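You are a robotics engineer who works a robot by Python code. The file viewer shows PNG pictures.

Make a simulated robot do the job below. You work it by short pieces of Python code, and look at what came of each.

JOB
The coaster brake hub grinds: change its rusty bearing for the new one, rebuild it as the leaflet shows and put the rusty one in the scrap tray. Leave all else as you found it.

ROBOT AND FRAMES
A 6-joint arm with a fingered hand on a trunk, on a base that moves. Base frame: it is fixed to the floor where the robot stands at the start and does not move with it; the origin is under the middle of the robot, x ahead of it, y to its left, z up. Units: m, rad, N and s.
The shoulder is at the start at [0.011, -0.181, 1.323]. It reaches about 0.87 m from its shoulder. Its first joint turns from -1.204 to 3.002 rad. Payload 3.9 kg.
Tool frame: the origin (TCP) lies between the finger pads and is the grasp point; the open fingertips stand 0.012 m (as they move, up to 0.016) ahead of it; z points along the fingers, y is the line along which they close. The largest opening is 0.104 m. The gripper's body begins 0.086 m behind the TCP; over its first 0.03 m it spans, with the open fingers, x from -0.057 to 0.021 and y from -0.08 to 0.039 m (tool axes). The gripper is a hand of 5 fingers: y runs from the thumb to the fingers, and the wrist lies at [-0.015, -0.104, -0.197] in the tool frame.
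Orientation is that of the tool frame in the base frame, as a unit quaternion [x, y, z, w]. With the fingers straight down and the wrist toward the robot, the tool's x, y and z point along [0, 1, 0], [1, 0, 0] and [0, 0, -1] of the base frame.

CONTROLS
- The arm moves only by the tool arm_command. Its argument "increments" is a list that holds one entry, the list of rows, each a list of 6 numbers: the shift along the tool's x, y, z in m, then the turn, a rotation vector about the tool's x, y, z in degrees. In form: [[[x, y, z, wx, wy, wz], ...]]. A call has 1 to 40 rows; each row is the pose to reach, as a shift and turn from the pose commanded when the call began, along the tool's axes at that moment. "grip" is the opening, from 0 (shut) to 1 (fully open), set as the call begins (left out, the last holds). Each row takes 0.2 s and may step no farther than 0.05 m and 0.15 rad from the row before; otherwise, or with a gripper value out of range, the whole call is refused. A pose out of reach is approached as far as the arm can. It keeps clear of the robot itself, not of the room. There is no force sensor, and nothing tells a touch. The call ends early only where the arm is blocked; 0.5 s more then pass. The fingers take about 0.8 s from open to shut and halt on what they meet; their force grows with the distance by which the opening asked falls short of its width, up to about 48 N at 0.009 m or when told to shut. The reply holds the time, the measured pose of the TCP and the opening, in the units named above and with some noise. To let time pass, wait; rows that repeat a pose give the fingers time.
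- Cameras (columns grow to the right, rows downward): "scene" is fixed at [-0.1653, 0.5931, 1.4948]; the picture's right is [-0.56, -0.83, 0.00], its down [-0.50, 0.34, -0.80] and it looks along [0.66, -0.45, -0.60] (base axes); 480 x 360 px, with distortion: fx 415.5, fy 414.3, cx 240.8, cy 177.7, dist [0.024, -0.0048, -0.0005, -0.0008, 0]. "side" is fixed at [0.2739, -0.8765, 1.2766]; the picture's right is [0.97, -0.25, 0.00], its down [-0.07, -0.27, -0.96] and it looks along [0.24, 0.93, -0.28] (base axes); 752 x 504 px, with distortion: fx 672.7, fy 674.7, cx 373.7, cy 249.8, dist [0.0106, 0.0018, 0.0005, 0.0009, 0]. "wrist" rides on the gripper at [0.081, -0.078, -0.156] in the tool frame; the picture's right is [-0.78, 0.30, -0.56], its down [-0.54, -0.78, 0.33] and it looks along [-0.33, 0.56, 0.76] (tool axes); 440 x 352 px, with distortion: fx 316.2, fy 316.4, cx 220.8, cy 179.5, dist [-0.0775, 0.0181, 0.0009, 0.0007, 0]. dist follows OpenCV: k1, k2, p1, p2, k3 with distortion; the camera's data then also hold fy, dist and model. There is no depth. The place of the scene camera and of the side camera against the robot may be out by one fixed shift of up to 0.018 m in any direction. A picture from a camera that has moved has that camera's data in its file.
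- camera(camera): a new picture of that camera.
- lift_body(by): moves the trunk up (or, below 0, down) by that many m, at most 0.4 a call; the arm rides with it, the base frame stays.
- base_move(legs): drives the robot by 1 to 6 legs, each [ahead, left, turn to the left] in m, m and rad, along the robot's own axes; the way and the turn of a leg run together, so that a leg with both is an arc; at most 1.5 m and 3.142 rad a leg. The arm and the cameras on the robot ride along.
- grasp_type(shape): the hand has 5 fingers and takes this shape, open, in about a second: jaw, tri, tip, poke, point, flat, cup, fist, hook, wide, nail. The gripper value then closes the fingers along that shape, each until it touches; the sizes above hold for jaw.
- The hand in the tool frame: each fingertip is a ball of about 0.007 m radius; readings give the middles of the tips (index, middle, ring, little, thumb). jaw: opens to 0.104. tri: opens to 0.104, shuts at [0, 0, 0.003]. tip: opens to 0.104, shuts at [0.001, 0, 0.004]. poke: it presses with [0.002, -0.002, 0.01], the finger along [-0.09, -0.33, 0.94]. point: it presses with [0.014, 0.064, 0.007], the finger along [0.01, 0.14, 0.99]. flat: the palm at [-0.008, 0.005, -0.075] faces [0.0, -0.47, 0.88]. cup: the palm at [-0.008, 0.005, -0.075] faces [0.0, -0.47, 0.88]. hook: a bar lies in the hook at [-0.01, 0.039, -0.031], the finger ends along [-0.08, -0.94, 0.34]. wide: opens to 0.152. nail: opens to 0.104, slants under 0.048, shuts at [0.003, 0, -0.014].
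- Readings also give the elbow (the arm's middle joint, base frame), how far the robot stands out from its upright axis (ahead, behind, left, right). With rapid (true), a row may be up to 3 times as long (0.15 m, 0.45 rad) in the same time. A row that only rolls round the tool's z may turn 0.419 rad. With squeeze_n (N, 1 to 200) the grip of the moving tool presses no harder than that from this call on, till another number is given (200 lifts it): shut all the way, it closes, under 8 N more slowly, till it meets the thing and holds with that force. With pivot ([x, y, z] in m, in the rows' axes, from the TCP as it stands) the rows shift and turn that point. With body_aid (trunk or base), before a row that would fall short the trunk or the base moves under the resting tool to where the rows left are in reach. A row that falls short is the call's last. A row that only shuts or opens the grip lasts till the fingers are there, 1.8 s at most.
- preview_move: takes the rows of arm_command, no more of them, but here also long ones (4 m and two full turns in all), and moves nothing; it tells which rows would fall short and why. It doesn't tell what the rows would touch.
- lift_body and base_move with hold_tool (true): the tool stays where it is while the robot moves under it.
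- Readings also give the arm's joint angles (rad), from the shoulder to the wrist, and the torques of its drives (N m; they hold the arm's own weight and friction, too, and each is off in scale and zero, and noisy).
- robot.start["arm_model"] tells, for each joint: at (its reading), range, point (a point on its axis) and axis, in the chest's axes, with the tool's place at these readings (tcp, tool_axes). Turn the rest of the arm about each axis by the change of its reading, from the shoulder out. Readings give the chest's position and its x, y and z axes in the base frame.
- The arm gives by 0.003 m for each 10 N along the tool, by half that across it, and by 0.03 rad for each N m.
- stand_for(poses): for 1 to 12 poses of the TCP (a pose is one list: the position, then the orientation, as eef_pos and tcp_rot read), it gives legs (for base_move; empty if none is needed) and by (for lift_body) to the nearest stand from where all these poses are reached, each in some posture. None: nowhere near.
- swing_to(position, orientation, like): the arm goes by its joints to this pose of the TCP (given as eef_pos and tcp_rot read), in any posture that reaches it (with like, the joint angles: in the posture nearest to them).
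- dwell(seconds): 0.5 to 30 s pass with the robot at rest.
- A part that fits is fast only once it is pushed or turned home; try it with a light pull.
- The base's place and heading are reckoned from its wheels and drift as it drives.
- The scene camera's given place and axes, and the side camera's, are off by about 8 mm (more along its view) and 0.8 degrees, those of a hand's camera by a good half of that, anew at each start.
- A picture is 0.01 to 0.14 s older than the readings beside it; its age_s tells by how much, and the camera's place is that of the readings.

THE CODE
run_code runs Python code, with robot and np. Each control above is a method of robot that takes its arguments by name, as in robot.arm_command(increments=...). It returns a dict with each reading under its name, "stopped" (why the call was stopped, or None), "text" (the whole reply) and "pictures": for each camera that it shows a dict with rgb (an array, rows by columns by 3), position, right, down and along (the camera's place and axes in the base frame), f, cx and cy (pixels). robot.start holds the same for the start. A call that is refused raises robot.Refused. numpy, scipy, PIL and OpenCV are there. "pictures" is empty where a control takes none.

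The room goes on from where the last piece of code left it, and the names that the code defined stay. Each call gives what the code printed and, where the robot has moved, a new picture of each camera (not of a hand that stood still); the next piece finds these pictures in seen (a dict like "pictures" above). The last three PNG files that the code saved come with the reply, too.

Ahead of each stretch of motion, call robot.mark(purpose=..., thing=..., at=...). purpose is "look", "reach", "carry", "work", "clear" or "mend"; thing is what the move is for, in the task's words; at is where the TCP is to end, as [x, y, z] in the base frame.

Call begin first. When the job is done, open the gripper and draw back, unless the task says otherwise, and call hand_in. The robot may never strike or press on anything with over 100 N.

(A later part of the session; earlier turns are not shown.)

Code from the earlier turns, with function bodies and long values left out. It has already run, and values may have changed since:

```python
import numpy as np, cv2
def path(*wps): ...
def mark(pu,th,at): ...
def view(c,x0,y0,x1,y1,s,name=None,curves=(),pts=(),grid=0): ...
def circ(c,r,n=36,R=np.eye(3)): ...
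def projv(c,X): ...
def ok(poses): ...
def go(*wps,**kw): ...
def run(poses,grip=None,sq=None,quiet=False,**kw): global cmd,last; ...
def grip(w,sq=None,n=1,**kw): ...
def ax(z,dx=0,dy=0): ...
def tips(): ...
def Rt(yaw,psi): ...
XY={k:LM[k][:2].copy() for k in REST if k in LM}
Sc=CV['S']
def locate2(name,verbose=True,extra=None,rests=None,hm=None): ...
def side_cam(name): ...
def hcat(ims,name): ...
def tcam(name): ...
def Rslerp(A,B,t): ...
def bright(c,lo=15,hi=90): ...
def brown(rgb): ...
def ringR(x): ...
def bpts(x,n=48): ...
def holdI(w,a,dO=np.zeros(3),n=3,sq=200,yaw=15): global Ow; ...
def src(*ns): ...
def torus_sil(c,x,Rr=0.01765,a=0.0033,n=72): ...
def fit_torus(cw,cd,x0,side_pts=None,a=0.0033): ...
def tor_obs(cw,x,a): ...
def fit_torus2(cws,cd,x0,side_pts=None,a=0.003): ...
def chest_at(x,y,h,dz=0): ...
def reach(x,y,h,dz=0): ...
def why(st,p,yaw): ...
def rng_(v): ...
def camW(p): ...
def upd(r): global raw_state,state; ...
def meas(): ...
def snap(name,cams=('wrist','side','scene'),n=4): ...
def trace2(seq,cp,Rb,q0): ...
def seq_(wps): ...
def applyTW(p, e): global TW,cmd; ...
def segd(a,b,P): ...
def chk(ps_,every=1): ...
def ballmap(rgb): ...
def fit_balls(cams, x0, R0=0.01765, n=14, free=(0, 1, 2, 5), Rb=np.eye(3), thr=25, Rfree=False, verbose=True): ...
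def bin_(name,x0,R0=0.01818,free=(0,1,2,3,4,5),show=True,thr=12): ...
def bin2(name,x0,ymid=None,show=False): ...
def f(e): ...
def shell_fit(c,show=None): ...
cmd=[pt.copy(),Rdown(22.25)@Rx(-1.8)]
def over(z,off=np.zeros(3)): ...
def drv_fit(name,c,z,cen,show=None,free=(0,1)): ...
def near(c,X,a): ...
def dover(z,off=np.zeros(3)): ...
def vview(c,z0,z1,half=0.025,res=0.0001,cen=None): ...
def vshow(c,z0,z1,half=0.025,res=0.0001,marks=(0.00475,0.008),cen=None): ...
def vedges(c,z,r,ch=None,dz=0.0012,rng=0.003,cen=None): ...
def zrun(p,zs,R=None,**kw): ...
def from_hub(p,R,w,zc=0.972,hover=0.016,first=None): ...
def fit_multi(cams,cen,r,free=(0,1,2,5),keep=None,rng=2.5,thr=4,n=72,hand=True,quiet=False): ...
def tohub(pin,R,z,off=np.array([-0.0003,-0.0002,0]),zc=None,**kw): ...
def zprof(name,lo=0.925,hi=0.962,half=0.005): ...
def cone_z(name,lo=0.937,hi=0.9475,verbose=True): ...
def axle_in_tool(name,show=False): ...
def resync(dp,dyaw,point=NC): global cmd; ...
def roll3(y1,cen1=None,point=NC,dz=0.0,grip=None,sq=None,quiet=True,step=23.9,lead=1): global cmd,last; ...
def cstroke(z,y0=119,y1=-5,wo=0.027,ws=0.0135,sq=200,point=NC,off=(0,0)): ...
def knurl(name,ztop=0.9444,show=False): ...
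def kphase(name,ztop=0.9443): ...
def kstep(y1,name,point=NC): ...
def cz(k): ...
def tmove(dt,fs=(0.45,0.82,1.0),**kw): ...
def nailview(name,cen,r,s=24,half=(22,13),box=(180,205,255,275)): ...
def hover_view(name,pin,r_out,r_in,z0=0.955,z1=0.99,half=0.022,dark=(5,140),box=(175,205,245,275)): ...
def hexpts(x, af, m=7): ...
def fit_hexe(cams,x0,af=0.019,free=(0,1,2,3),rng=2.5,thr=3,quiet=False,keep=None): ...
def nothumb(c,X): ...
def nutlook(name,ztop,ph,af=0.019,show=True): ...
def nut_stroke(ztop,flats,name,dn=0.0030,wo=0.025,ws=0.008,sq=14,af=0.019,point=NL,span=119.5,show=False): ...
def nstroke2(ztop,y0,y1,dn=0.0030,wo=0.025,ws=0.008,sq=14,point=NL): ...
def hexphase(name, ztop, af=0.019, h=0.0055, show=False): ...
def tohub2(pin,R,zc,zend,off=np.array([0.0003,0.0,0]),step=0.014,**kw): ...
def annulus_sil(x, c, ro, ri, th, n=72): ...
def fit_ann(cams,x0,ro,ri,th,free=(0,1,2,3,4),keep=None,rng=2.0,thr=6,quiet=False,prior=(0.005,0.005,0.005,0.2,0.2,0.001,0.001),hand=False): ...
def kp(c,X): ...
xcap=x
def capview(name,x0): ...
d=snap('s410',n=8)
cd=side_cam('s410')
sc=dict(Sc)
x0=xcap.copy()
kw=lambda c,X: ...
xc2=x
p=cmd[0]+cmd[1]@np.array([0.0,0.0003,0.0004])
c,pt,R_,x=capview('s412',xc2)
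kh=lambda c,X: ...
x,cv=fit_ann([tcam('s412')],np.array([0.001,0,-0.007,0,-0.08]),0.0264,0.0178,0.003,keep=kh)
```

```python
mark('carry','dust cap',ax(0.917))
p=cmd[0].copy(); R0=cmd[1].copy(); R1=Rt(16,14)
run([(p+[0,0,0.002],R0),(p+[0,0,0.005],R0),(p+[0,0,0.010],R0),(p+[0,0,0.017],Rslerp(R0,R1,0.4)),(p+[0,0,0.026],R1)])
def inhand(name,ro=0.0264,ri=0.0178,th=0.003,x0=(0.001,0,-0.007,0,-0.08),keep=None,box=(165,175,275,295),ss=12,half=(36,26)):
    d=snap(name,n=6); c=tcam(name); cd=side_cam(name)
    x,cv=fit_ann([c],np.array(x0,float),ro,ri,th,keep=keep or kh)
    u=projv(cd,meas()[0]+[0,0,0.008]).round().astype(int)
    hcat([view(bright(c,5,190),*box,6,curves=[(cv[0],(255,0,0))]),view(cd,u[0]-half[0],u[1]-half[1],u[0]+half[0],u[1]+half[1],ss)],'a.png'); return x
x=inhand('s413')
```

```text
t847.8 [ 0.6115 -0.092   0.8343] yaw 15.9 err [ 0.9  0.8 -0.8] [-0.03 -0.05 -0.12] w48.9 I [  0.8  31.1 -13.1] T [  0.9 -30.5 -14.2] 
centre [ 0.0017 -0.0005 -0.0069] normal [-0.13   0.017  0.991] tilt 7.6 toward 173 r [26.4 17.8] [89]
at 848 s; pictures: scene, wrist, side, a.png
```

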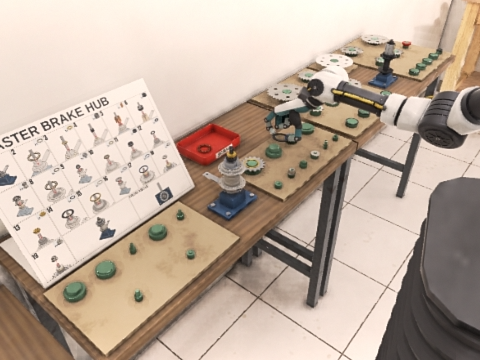

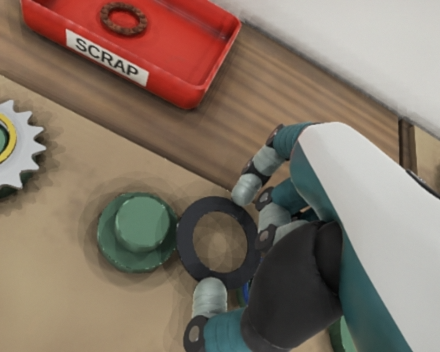

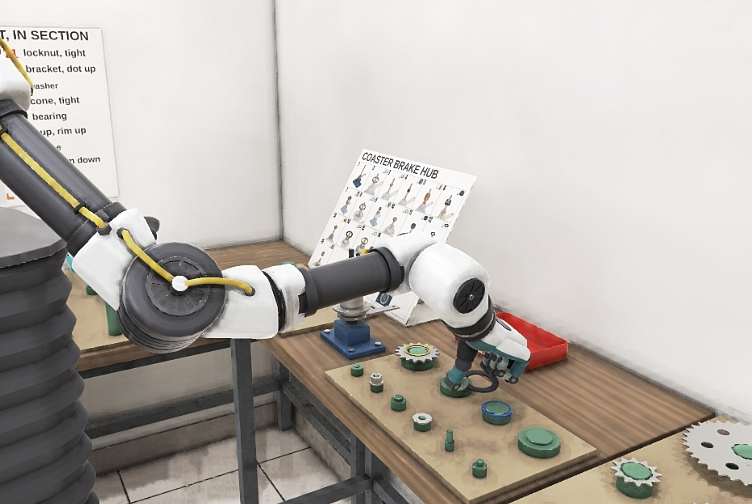

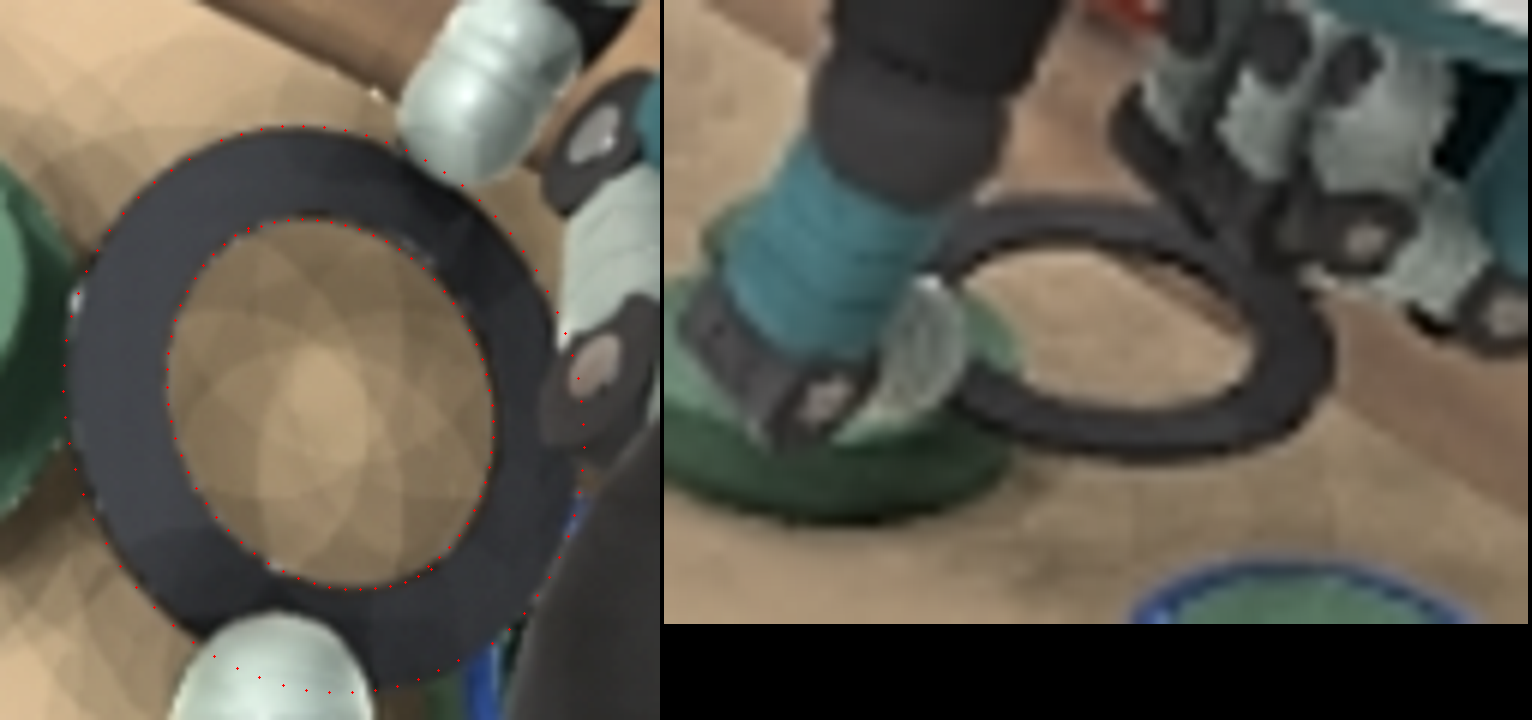

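```python
pin=np.array([0.0017,-0.0005,-0.0069]); R=Rt(20,6.5)
off=np.array([0.0002,0.0018,0])
pe=np.r_[(ax(0)-R@pin)[:2],0.9345]-off; p0=cmd[0].copy(); v=p0[:2]-pe[:2]; v/=np.linalg.norm(v); zc=0.974
go((p0+np.r_[-v*0.010,0.018],Rslerp(cmd[1],R,0.15),0.021),(np.r_[pe[:2]+v*0.075,zc],Rslerp(cmd[1],R,0.9),0.028),(np.r_[pe[:2]+v*0.015,zc+0.002],R,0.02),(np.r_[pe[:2]+v*0.002,zc],R,0.015),(np.r_[pe[:2],zc-0.005],R,0.01),(pe,R,0.012))
def hubview(name,pin,ro,ri,th,z0=0.905,z1=0.965,keep=None,x0=None):
    d=snap(name,n=8); c,pt,R_=locate2(name); cd=side_cam(name); sc=dict(Sc); sc['rgb']=d['scene']['rgb']
    x,cv=fit_ann([c],np.r_[pt+R_@pin,0,0] if x0 is None else x0,ro,ri,th,keep=keep or kh,prior=(0.005,0.005,0.001,0.1,0.1,0.001,0.001))
    print('in tool',(R_.T@(x[:3]-pt)*1e3).round(1),'-ax',((x[:3]-ax(0))[:2]*1e3).round(2))
    hcat([view(bright(c,5,170),165,175,275,295,5,curves=[(cv[0],(255,0,0)),(circ(ax(0.934),0.0172,60),(0,255,255))]),vshow(cd,z0,z1,half=0.035,res=0.0001,marks=(0.0172,ro)),vshow(sc,z0,z1,half=0.035,res=0.0001,marks=(0.0172,ro))],'a.png')
    return c,pt,R_,cd,sc,x
c,pt,R_,cd,sc,x=hubview('s414',pin,0.0264,0.0178,0.003)
```

```text
t852.5 [0.489  0.1631 0.9329] yaw 20.1 err [-0.7  1.7 -1.6] [-0.12 -0.02  0.07] w46.5 I [  0.8  31.1 -13.1] T [  0.6 -29.7 -13.8] 
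s414 true [0.4904 0.1631 0.9334] yaw 20.13 -cmd [ 0.7  1.6 -1.1] sd [0.24 0.2  0.33] 16 2
centre [0.4915 0.1633 0.9385] normal [-0.041  0.135  0.99 ] tilt 8.1 toward 107 r [26.4 17.8] [66]
in tool [ 0.4  1.2 -5. ] -ax [ 2.44 -0.6 ]
at 853 s; pictures: scene, wrist, side, a.png
```

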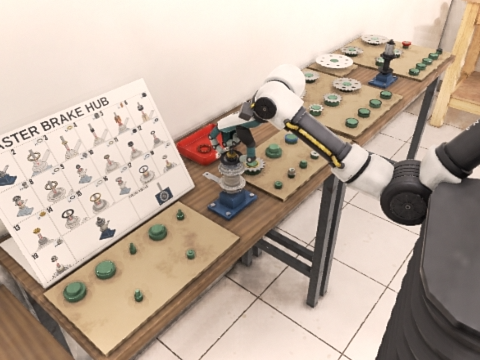

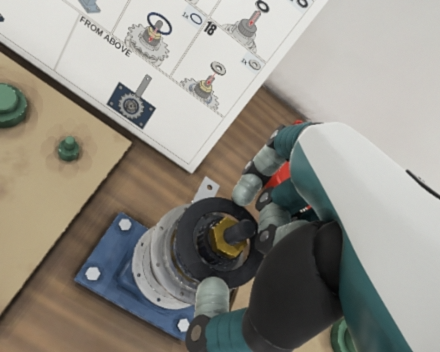

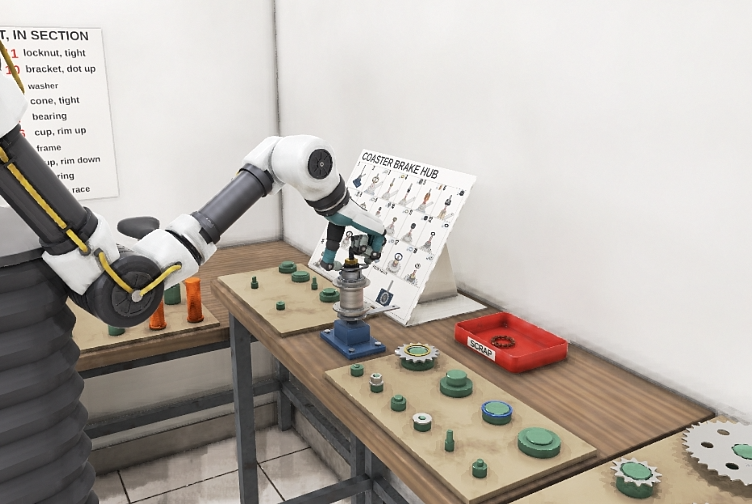

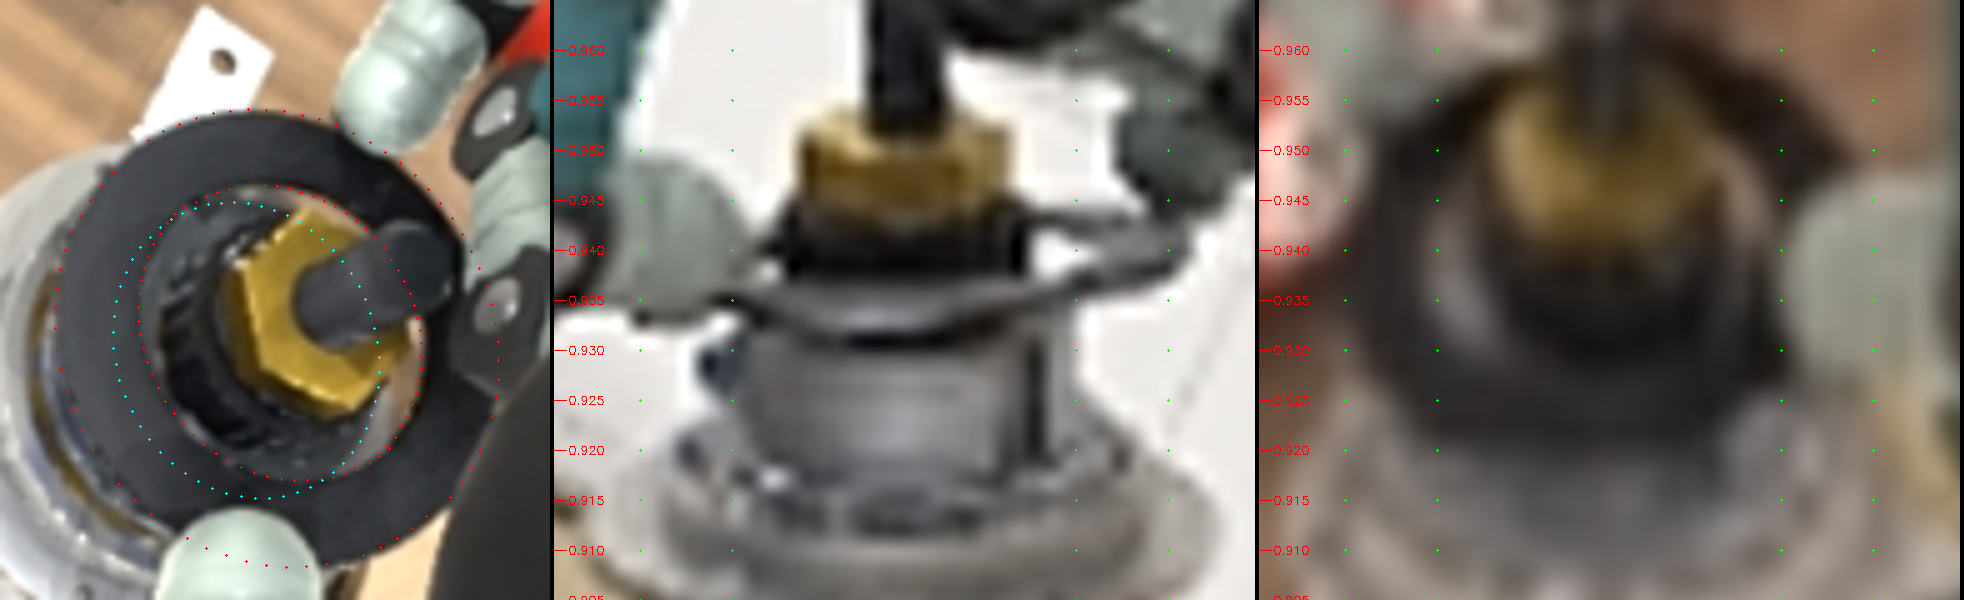

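```python
def ks(c,X):
    if c['rgb'].shape[1]==440: return kh(c,X)
    rr=(X-ax(0))@c['right']; fr=(X-ax(0))@np.r_[c['along'][:2],0]
    return (rr>0.014)|((fr<0)&(rr>-0.014))
x2,cv=fit_ann([c,cd],x,0.0264,0.0178,0.003,keep=ks)
print('in tool',(R_.T@(x2[:3]-pt)*1e3).round(1),'-ax',((x2[:3]-ax(0))[:2]*1e3).round(2))
u=projv(cd,ax(0.938)).round().astype(int)
hcat([view(bright(c,5,170),165,175,275,295,6,curves=[(cv[0],(255,0,0))]),view(cd,u[0]-28,u[1]-20,u[0]+28,u[1]+20,18,curves=[(cv[1],(255,0,0))])],'a.png')
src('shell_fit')
```

```text
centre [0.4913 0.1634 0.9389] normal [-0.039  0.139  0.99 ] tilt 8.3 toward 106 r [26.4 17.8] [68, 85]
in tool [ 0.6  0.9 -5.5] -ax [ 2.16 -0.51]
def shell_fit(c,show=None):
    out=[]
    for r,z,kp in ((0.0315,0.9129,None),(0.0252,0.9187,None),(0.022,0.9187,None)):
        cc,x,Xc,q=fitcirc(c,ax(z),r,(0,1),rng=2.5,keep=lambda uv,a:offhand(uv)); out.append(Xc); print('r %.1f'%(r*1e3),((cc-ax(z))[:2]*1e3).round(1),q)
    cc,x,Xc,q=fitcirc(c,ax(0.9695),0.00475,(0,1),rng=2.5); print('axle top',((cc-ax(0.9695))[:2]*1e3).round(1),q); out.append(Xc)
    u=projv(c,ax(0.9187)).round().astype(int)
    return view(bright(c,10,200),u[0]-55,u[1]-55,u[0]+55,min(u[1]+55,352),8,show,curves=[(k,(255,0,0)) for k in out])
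at 853 s; pictures: a.png
```

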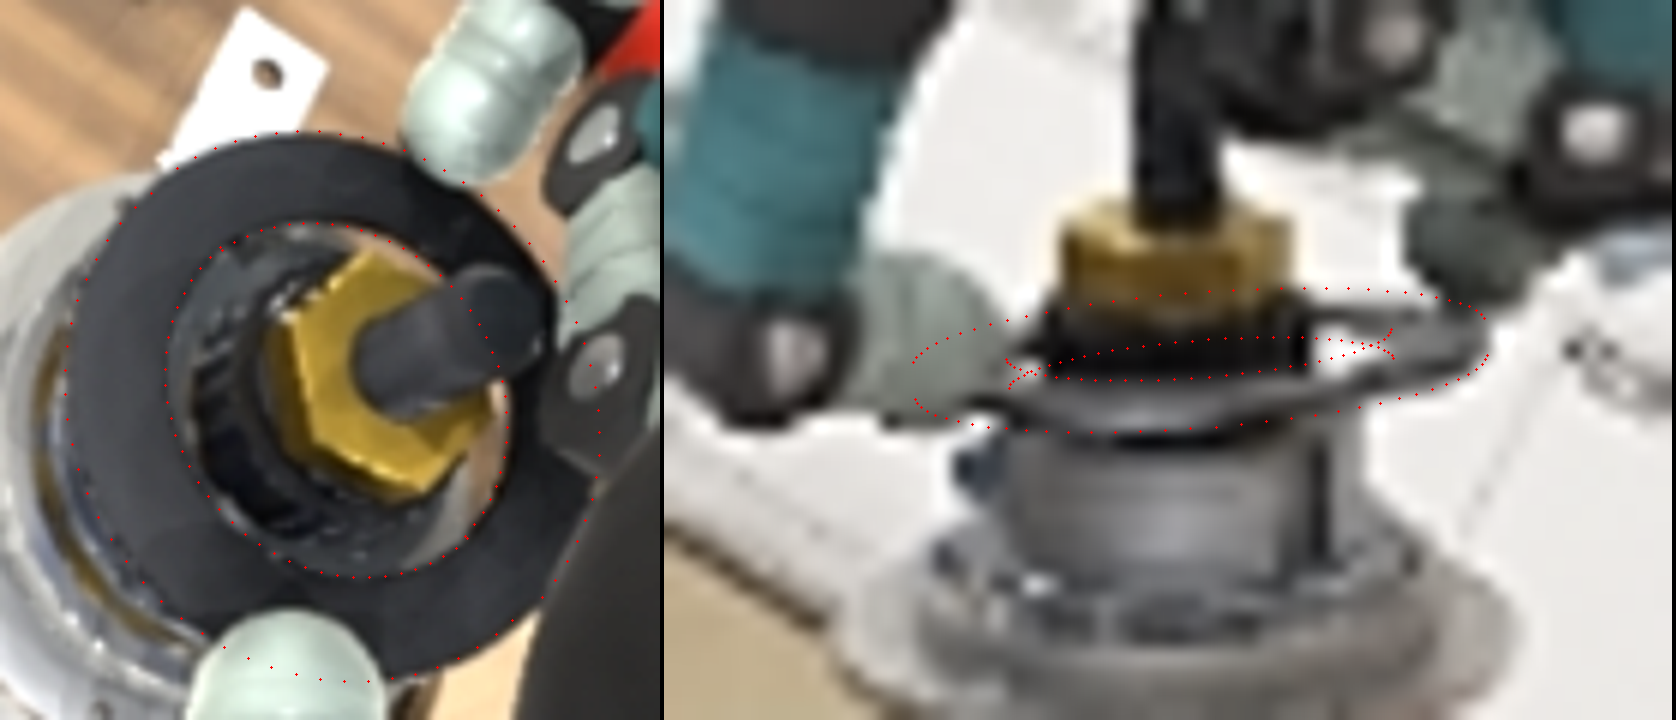

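```python
pin=R_.T@(x2[:3]-pt); cen=cmd[0]+cmd[1]@pin; R0=cmd[1].copy(); R1=Rt(20,13.5); dxy=np.r_[-0.0021,0.0005,0]
ps=[(cen+dxy*f+[0,0,-dz]-Rslerp(R0,R1,f)@pin,Rslerp(R0,R1,f)) for f,dz in ((0.5,0),(1,0.001),(1,0.003),(1,0.005),(1,0.007))]
run(ps)
c,pt,R_,cd,sc,x=hubview('s415',pin,0.0264,0.0178,0.003)
```

```text
t853.9 [0.4874 0.1637 0.9277] yaw 20.1 err [0.1 1.2 0.2] [-0.28 -0.09  0.05] w46.6 I [  1.   31.6 -14. ] T [  1.8 -29.4 -13.5] 
s415 true [0.4883 0.1646 0.9279] yaw 20.14 -cmd [0.9 2.  0.3] sd [0.28 0.17 0.34] 16 2
centre [0.4897 0.165  0.9327] normal [0.024 0.019 1.   ] tilt 1.7 toward 38 r [26.4 17.8] [80]
in tool [ 1.1  1.5 -4.8] -ax [0.63 1.14]
at 854 s; pictures: scene, wrist, side, a.png
```

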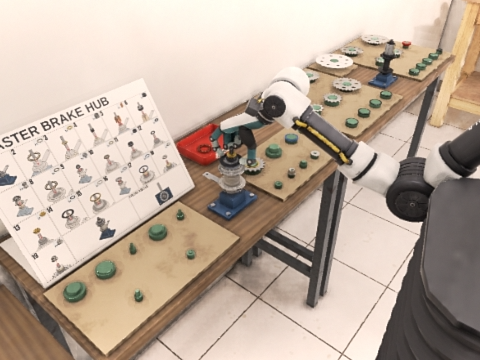

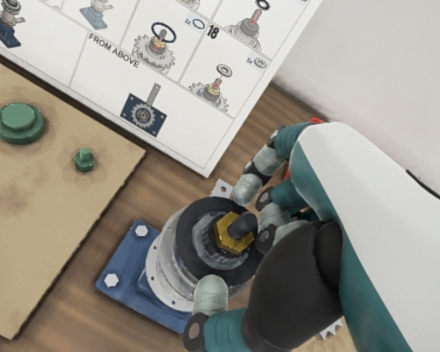

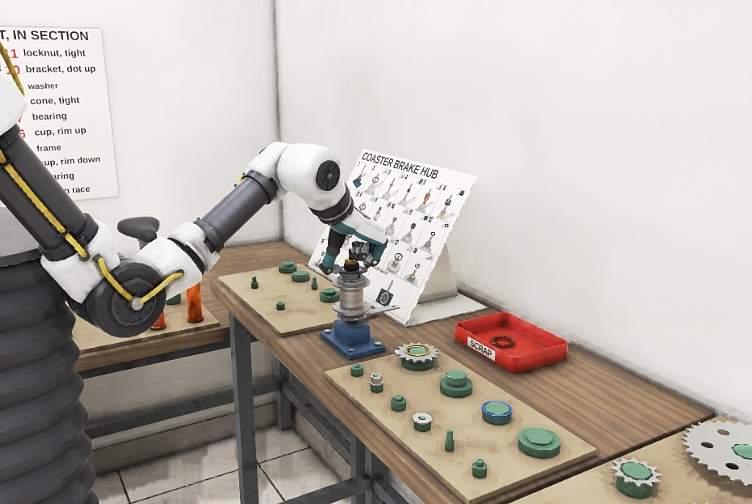

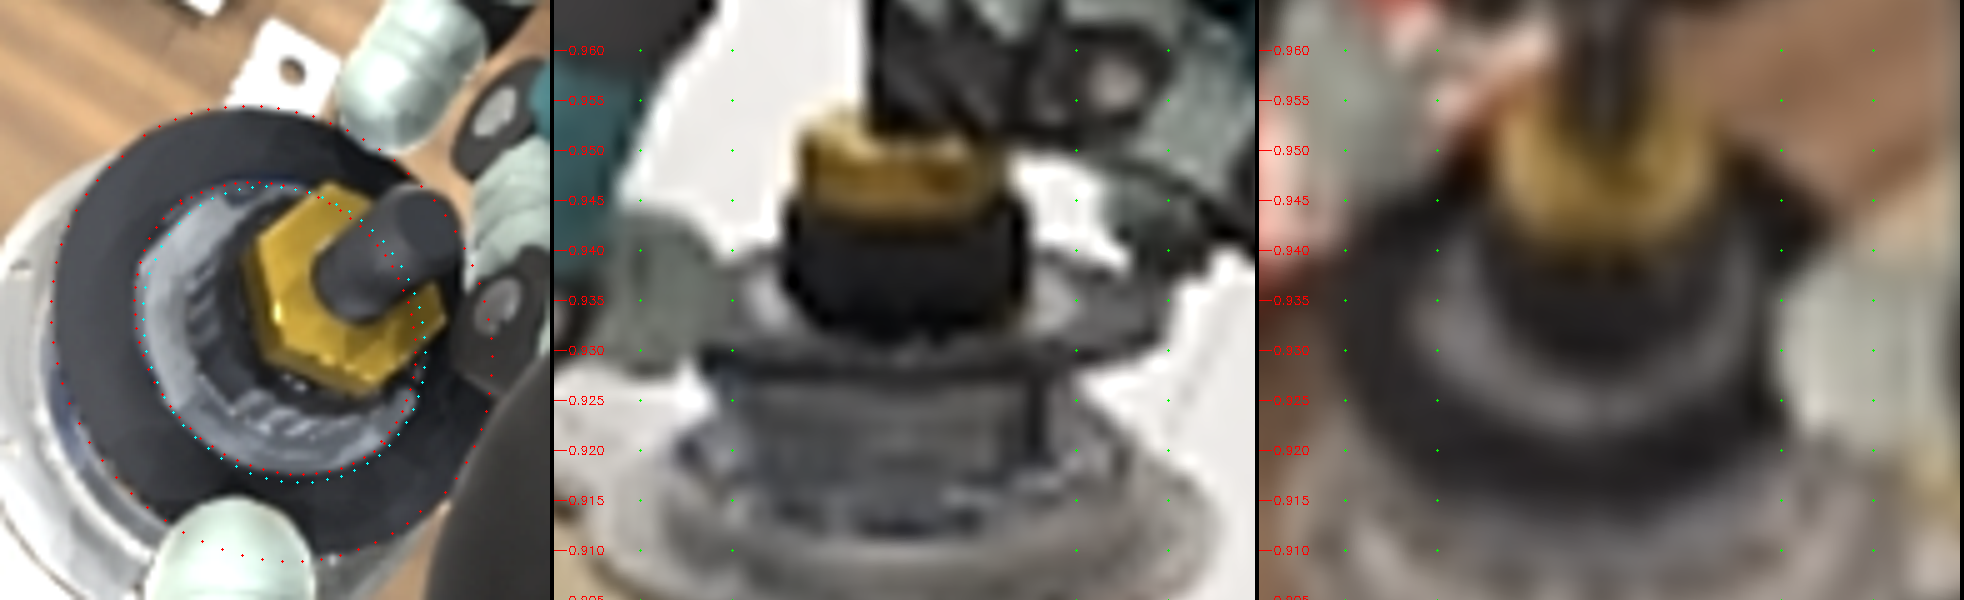

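```python
p=cmd[0]+[-0.0003,-0.0005,0]
zrun(p,[p[2]-0.002,p[2]-0.0045,p[2]-0.007,p[2]-0.009,p[2]-0.0102])
c,pt,R_,cd,sc,x=hubview('s416',pin,0.0264,0.0178,0.003); tips()
```

```text
t855.0 [0.4882 0.1647 0.9226] yaw 20.1 err [1.1 2.7 5.3] [-0.19 -0.51  0.09] w46.0 I [  1.3  30.8 -13.2] T [  1.9 -29.9 -15. ] 
s416 true [0.4885 0.1641 0.9232] yaw 20.09 -cmd [1.4 2.  5.8] sd [0.32 0.17 0.44] 16 2
centre [0.4888 0.1644 0.9302] normal [-0.032  0.226  0.974] tilt 13.2 toward 98 r [26.4 17.8] [57]
in tool [ 1.8  0.4 -6.8] -ax [-0.31  0.52]
tips [[1.3, 30.8, -13.2], [-9.3, -2.0, -58.4], [1.9, -29.9, -15.0]] tau [10.34, 0.15, -0.05, 2.51, -0.37, -0.22, -0.09]
at 855 s; pictures: scene, wrist, side, a.png
```

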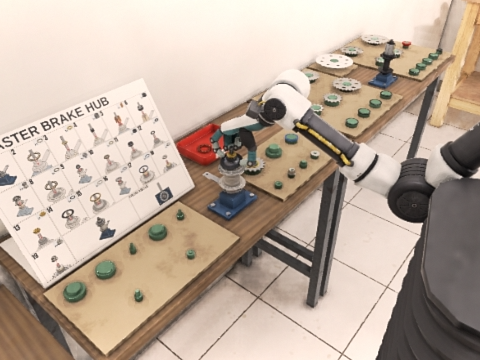

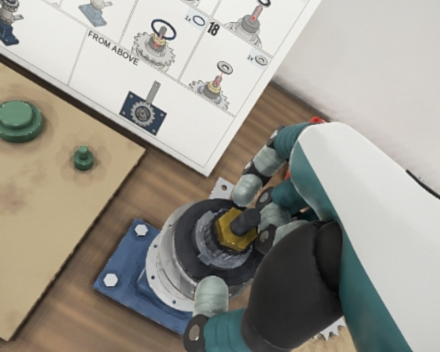

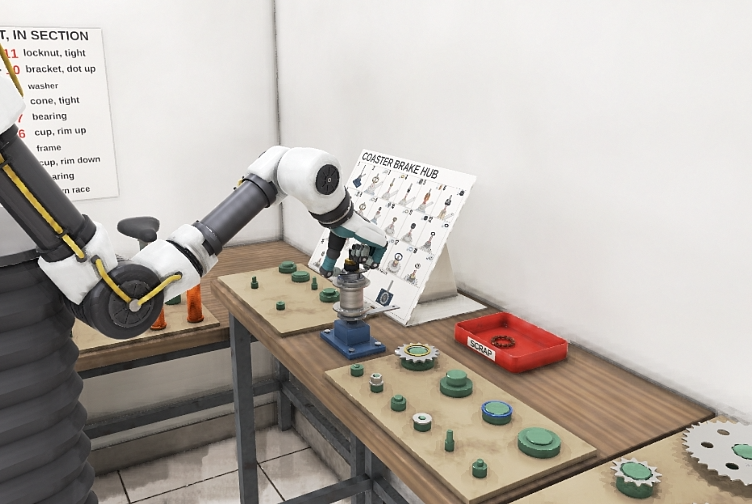

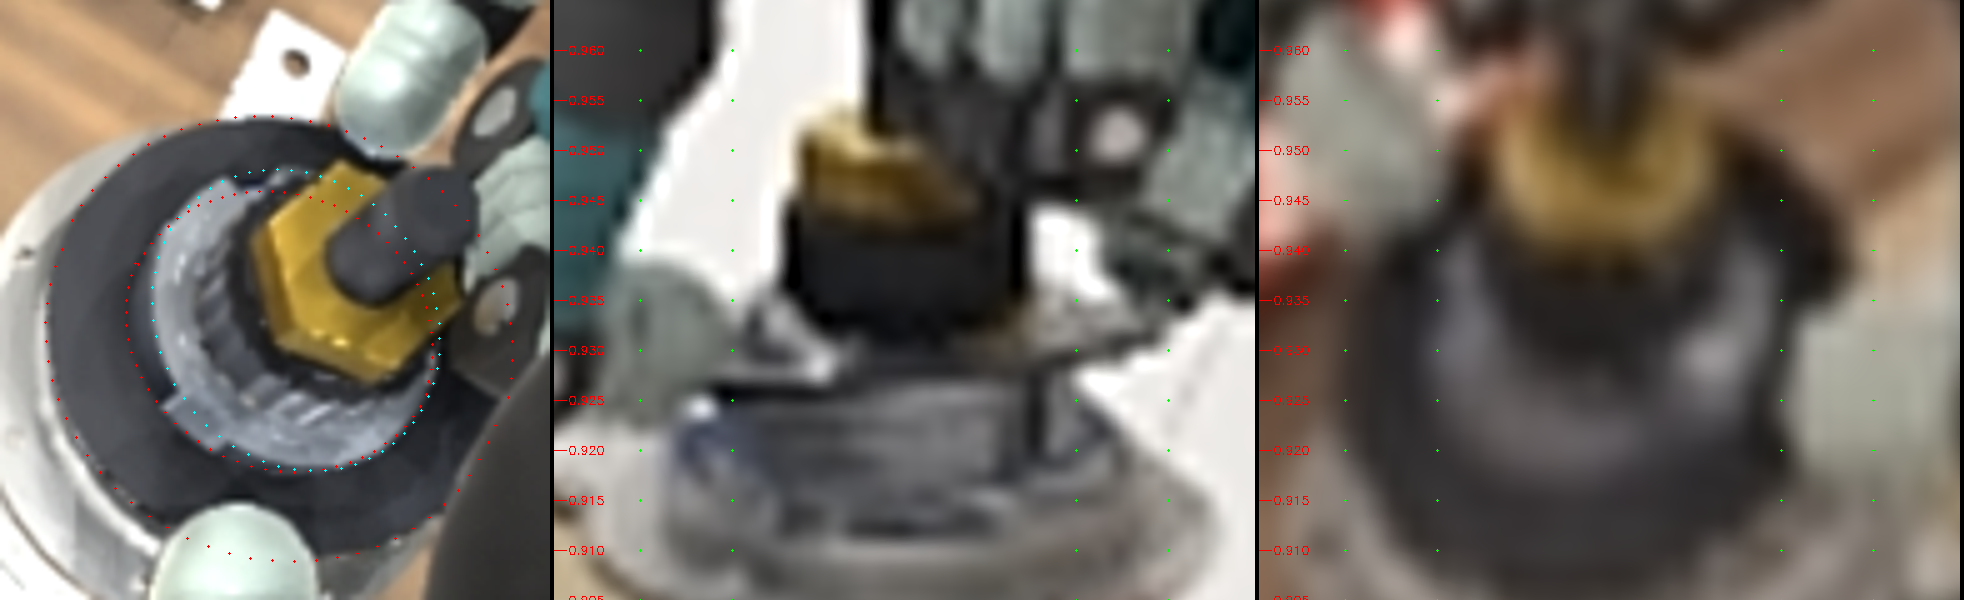

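```python
mark('mend','dust cap',ax(0.917))
pin=np.array([0.0018,0.0005,-0.0065]); cen=cmd[0]+cmd[1]@pin; R0=cmd[1].copy(); R1=Rt(20,24)
ps=[(cen+[0,dy,dz]-Rslerp(R0,R1,f)@pin,Rslerp(R0,R1,f)) for f,dy,dz in ((0,0,0.004),(0.2,-0.0005,0.0068),(0.6,-0.001,0.0075),(1,-0.0012,0.0075))]
print(ok(ps)); run(ps)
c,pt,R_,cd,sc,x=hubview('s417',pin,0.0264,0.0178,0.003); tips()
```

```text
True
t856.1 [0.4865 0.1629 0.9254] yaw 20.1 err [-0.1  0.9  0.5] [-0.04 -0.15  0.06] w46.0 I [  0.9  30.1 -12.9] T [  1.9 -29.9 -13.8] 
s417 true [0.4879 0.1644 0.9246] yaw 20.13 -cmd [ 1.3  2.4 -0.3] sd [0.32 0.14 0.3 ] 22 2
centre [0.4877 0.1636 0.9346] normal [-0.084  0.212  0.974] tilt 13.2 toward 112 r [26.4 17.8] [52]
in tool [ 3.4 -0.5 -9.5] -ax [-1.43 -0.34]
tips [[0.9, 30.1, -12.9], [-9.3, -2.0, -58.4], [1.9, -29.9, -13.8]] tau [14.55, 2.11, -0.08, 5.13, -0.5, 0.72, -0.01]
at 856 s; pictures: scene, wrist, side, a.png
```

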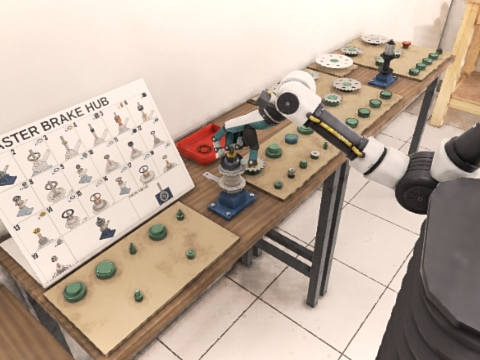

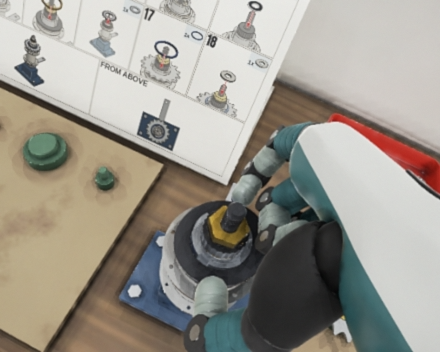

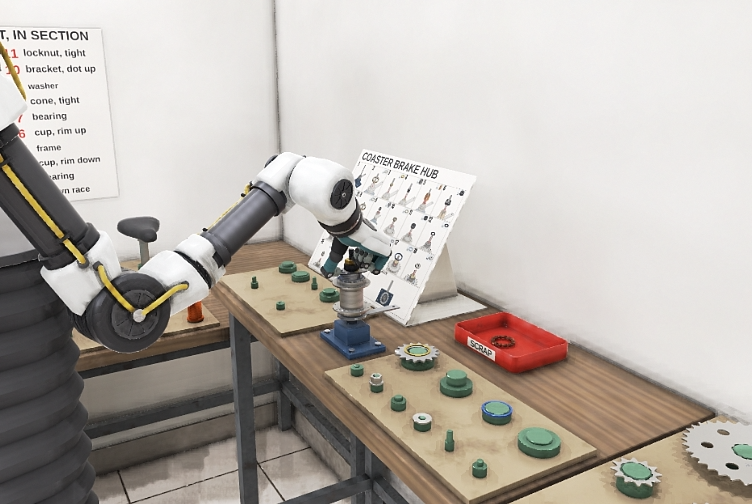

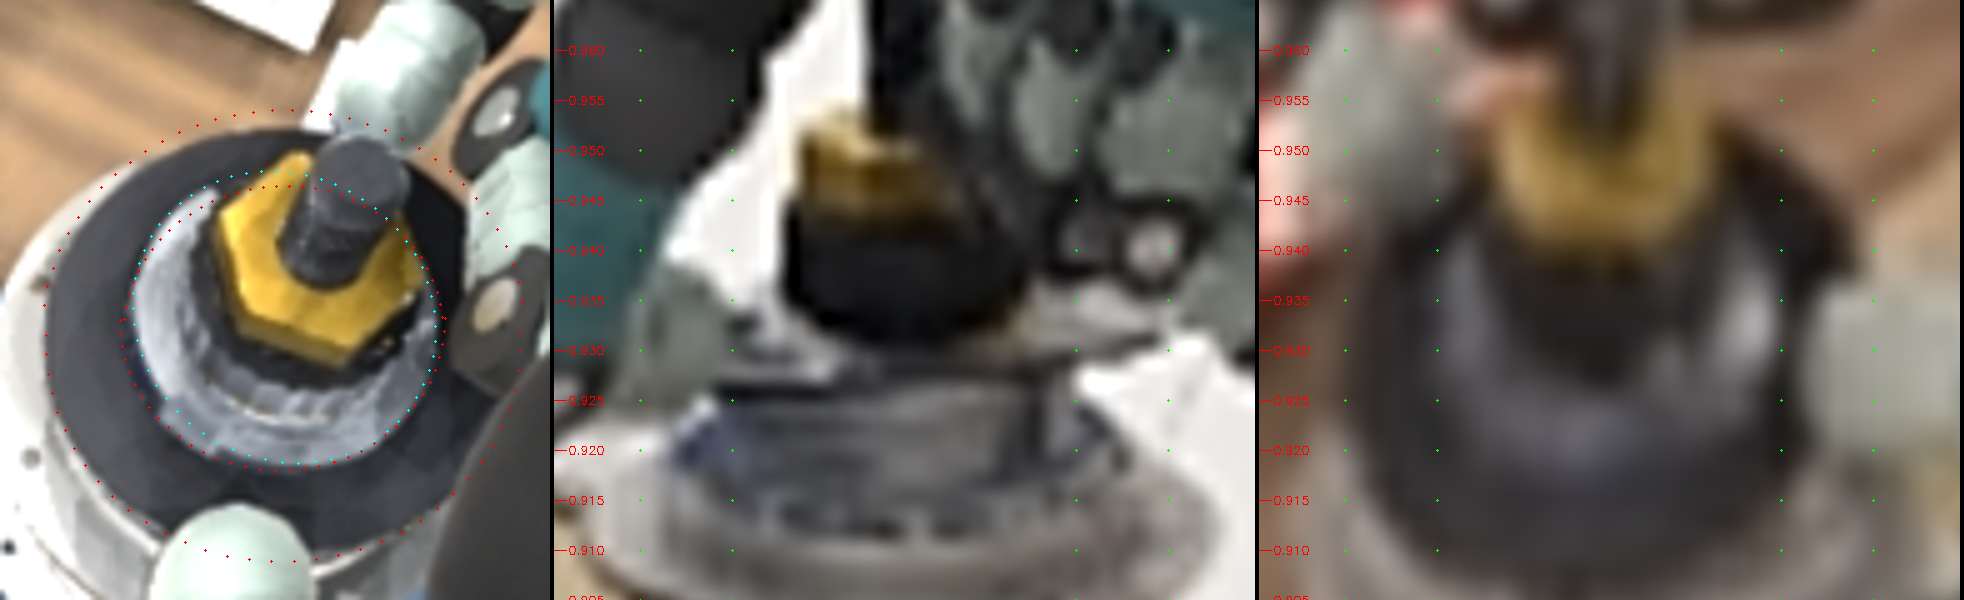

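```python
PP=np.array([0.0033,-0.001,-0.006]); R=Rt(18,6); e=np.r_[np.cos(np.radians(-74)),np.sin(np.radians(-74)),0]
off=np.array([0.001,0.0018,0])
tg=lambda r,z: ax(z)+r*e-R@PP-off
mark('mend','dust cap',tg(0.0235,0.9245))
grip(0.053,200)
p0=cmd[0].copy(); R0=cmd[1].copy()
go((p0+[0,0,0.006],Rslerp(R0,R,0.3),0.008),(tg(0.012,0.9425),Rslerp(R0,R,0.8),0.012),(tg(0.0235,0.9425),R,0.012))
grip(0.006,200)
d=snap('s418',n=8); c,pt,R_=locate2('s418'); cd=side_cam('s418'); sc=dict(Sc); sc['rgb']=d['scene']['rgb']
print('nails',(pt+R_@PP-ax(0)))
hcat([view(bright(c,5,170),125,165,275,315,4,curves=[(circ(ax(0.934),0.0172,60),(0,255,255))]),vshow(cd,0.905,0.965,half=0.035,res=0.0001,marks=(0.0172,0.0264)),vshow(sc,0.905,0.965,half=0.035,res=0.0001,marks=(0.0172,0.0264))],'a.png')
```

```text
t857.2 [0.4861 0.1633 0.9241] yaw 20.0 err [-0.6  1.3 -0.8] [-0.02 -0.04 -0.  ] w53.3 I [  0.2  33.  -11. ] T [  0.4 -35.  -11.4] 
t858.5 [0.4968 0.1388 0.934 ] yaw 18.4 err [ 0.4  1.6 -2.2] [-0.21 -0.12  0.38] w53.5 I [  0.2  33.  -11. ] T [  0.4 -35.  -11.4] 
t860.2 [0.4968 0.1391 0.934 ] yaw 18.4 err [ 0.5  1.8 -2.2] [-0.16 -0.12  0.38] w5.6 I [  3.4  10.6 -12.5] T [  1.7 -11.2 -15.3] 
s418 true [0.4974 0.1399 0.9344] yaw 18.34 -cmd [ 1.1  2.6 -1.8] sd [0.24 0.24 0.35] 14 1
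nails [ 0.0065 -0.0218  0.9407]
at 860 s; pictures: scene, wrist, side
```

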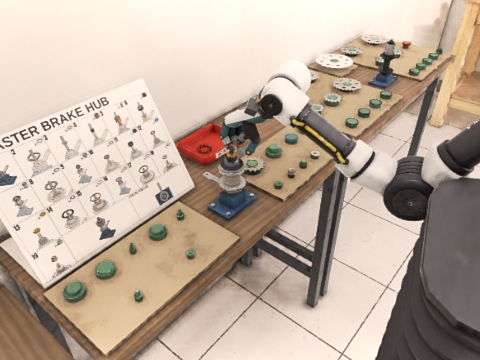

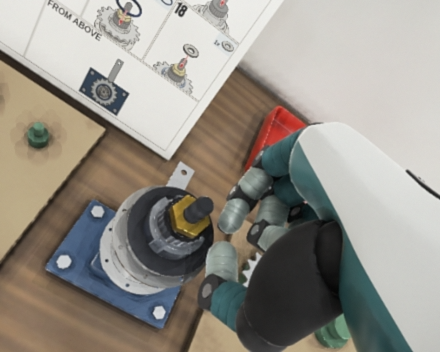

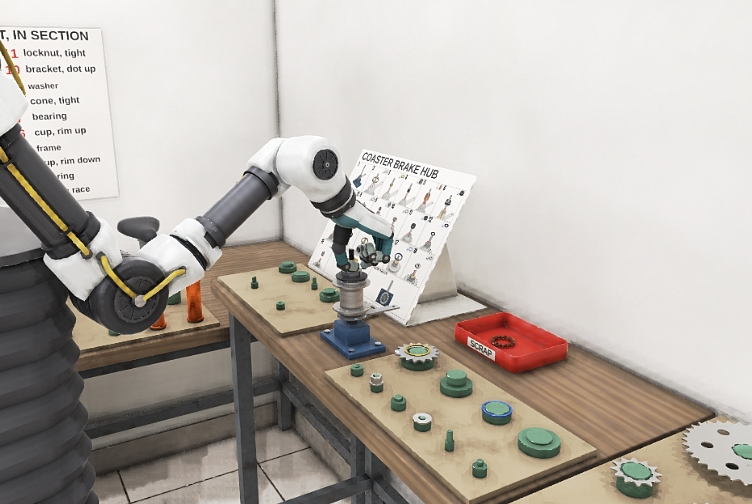

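```python
x,cv=fit_ann([c],np.r_[ax(0.929),-0.2,-0.03],0.0264,0.0178,0.003,keep=lambda c,X:(np.linalg.norm((X-ax(0))[:,:2],axis=1)>0.022)*(projv(c,X)[:,0]<205),rng=3)
hcat([view(bright(c,5,170),105,170,245,300,5,curves=[(cv[0],(255,0,0))]),vshow(cd,0.905,0.965,half=0.035,res=0.0001,marks=(0.0172,0.0264))],'b.png')
```

```text
centre [0.4885 0.1636 0.9248] normal [0.028 0.016 0.999] tilt 1.8 toward 30 r [26.4 17.8] [51]
at 860 s; pictures: b.png
```

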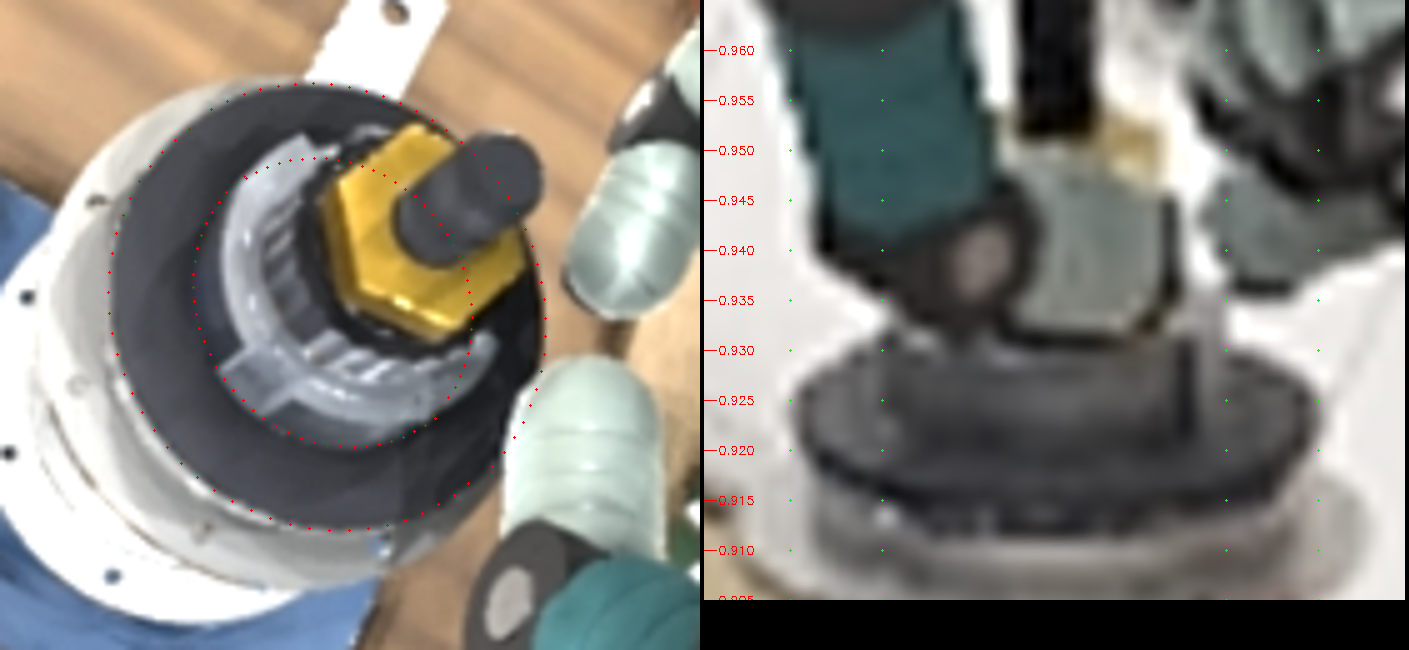

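```python
hcat([vshow(side_cam(s),0.905,0.945,half=0.032,res=0.0001,marks=(0.0172,0.0264)) for s in ('s132','s418')],'b.png')
g=np.r_[XY['R1'],0.8305]
u=projv(cd,g).round().astype(int); us=projv(sc,g).round().astype(int)
cd5=side_cam('s405')
hcat([view(cd,u[0]-30,u[1]-16,u[0]+30,u[1]+20,16,grid=10),view(sc,us[0]-20,us[1]-15,us[0]+20,us[1]+15,20,grid=10)],'a.png')
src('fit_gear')
```

```text
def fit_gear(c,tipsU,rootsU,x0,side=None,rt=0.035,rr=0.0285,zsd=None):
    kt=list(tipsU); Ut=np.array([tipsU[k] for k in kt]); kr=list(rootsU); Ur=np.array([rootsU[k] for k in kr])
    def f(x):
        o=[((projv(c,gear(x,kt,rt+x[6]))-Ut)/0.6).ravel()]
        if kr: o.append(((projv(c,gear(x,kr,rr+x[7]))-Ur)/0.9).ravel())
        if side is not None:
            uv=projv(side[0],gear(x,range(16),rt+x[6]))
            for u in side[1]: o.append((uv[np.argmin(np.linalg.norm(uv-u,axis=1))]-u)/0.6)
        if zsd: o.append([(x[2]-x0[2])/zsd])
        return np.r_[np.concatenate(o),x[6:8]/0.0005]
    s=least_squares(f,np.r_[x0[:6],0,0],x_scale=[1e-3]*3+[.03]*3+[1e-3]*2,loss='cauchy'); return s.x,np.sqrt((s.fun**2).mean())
at 860 s; pictures: b.png, a.png
```

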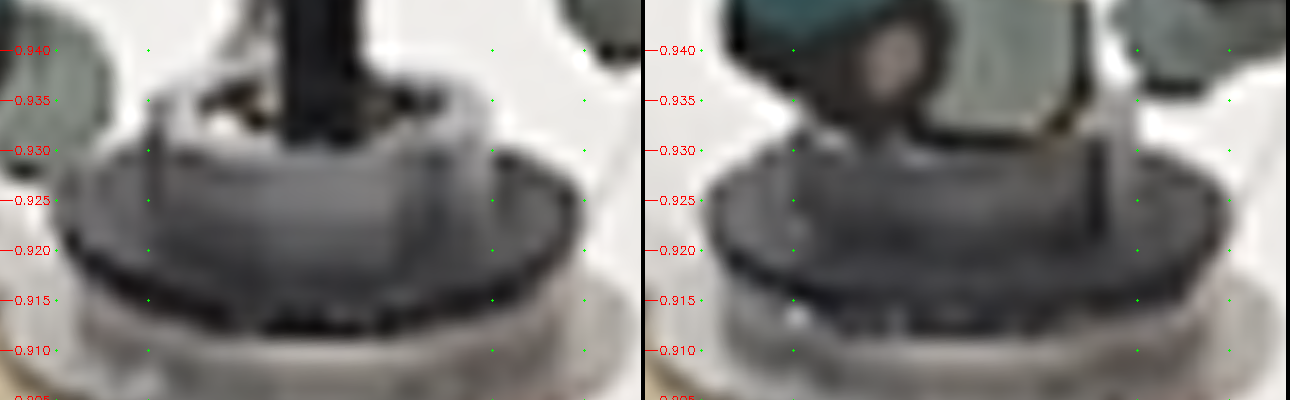

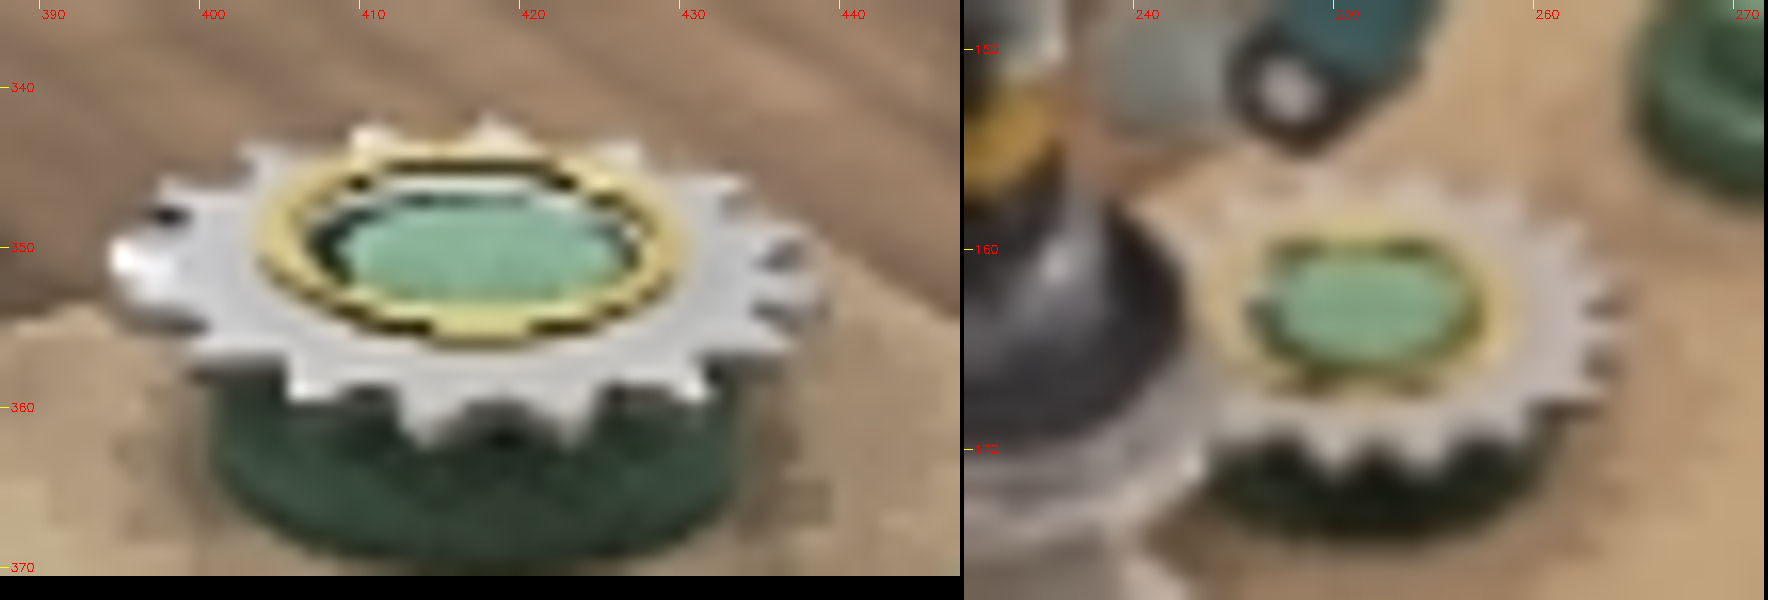

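```python
xs,cv=fit_ann([cd,sc],np.r_[0.5695,0.047,0.8307,0,0],0.0205,0.0175,0.0017,free=(0,1),rng=1.2)
R=Rt(20,5); pin=np.array([0.0025,-0.0008,-0.0062])
pe=np.r_[xs[:2],0.8298]-R@pin-np.array([0.0015,0.0022,0]); print(pe)
mark('reach','spacer',pe)
p0=cmd[0].copy(); ph=pe+[0,0,0.010]; v=ph[:2]-p0[:2]; v/=np.linalg.norm(v)
run(path((p0+np.r_[v*0.012,0.003],cmd[1],0.012),(p0+np.r_[v*0.045,0.0],R,0.033))[:2],quiet=True)
go((np.r_[ph[:2]-v*0.045,0.900],R,0.045),(np.r_[ph[:2]-v*0.006,ph[2]+0.02],R,0.04),(ph,R,0.014),grip=0.042,sq=200)
d=snap('s419',n=8); c,pt,R_=locate2('s419'); cd=side_cam('s419')
x,cv=fit_ann([c],xs,0.0205,0.0175,0.0017,free=(0,1),rng=2,hand=True)
print('spacer bottom in tool',(R_.T@(np.r_[x[:2],0.8298]-pt)*1e3).round(1))
u=projv(cd,x[:3]).round().astype(int)
hcat([view(bright(c,20,255),145,170,285,310,6,curves=[(cv[0],(255,0,0))]),view(cd,u[0]-32,u[1]-28,u[0]+32,u[1]+20,12)],'a.png')
```

```text
centre [0.5674 0.0473 0.8307] normal [0. 0. 1.] tilt 0.0 toward 0 r [20.5 17.5] [140, 107]
[0.5674 0.0435 0.8234]
t862.6 [0.5694 0.0441 0.8327] yaw 20.2 err [ 2.   0.6 -0.7] [-0.19 -0.05  0.21] w41.7 I [  2.   27.8 -12.8] T [  1.2 -28.  -14.9] 
s419 true [0.5697 0.0446 0.8335] yaw 20.24 -cmd [2.4 1.1 0.1] sd [0.62 0.24 0.77] 1 0
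centre [0.5691 0.0482 0.8307] normal [0. 0. 1.] tilt 0.0 toward 0 r [20.5 17.5] [47]
spacer bottom in tool [3.3 0.6 4. ]
at 863 s; pictures: scene, wrist, side, a.png
```

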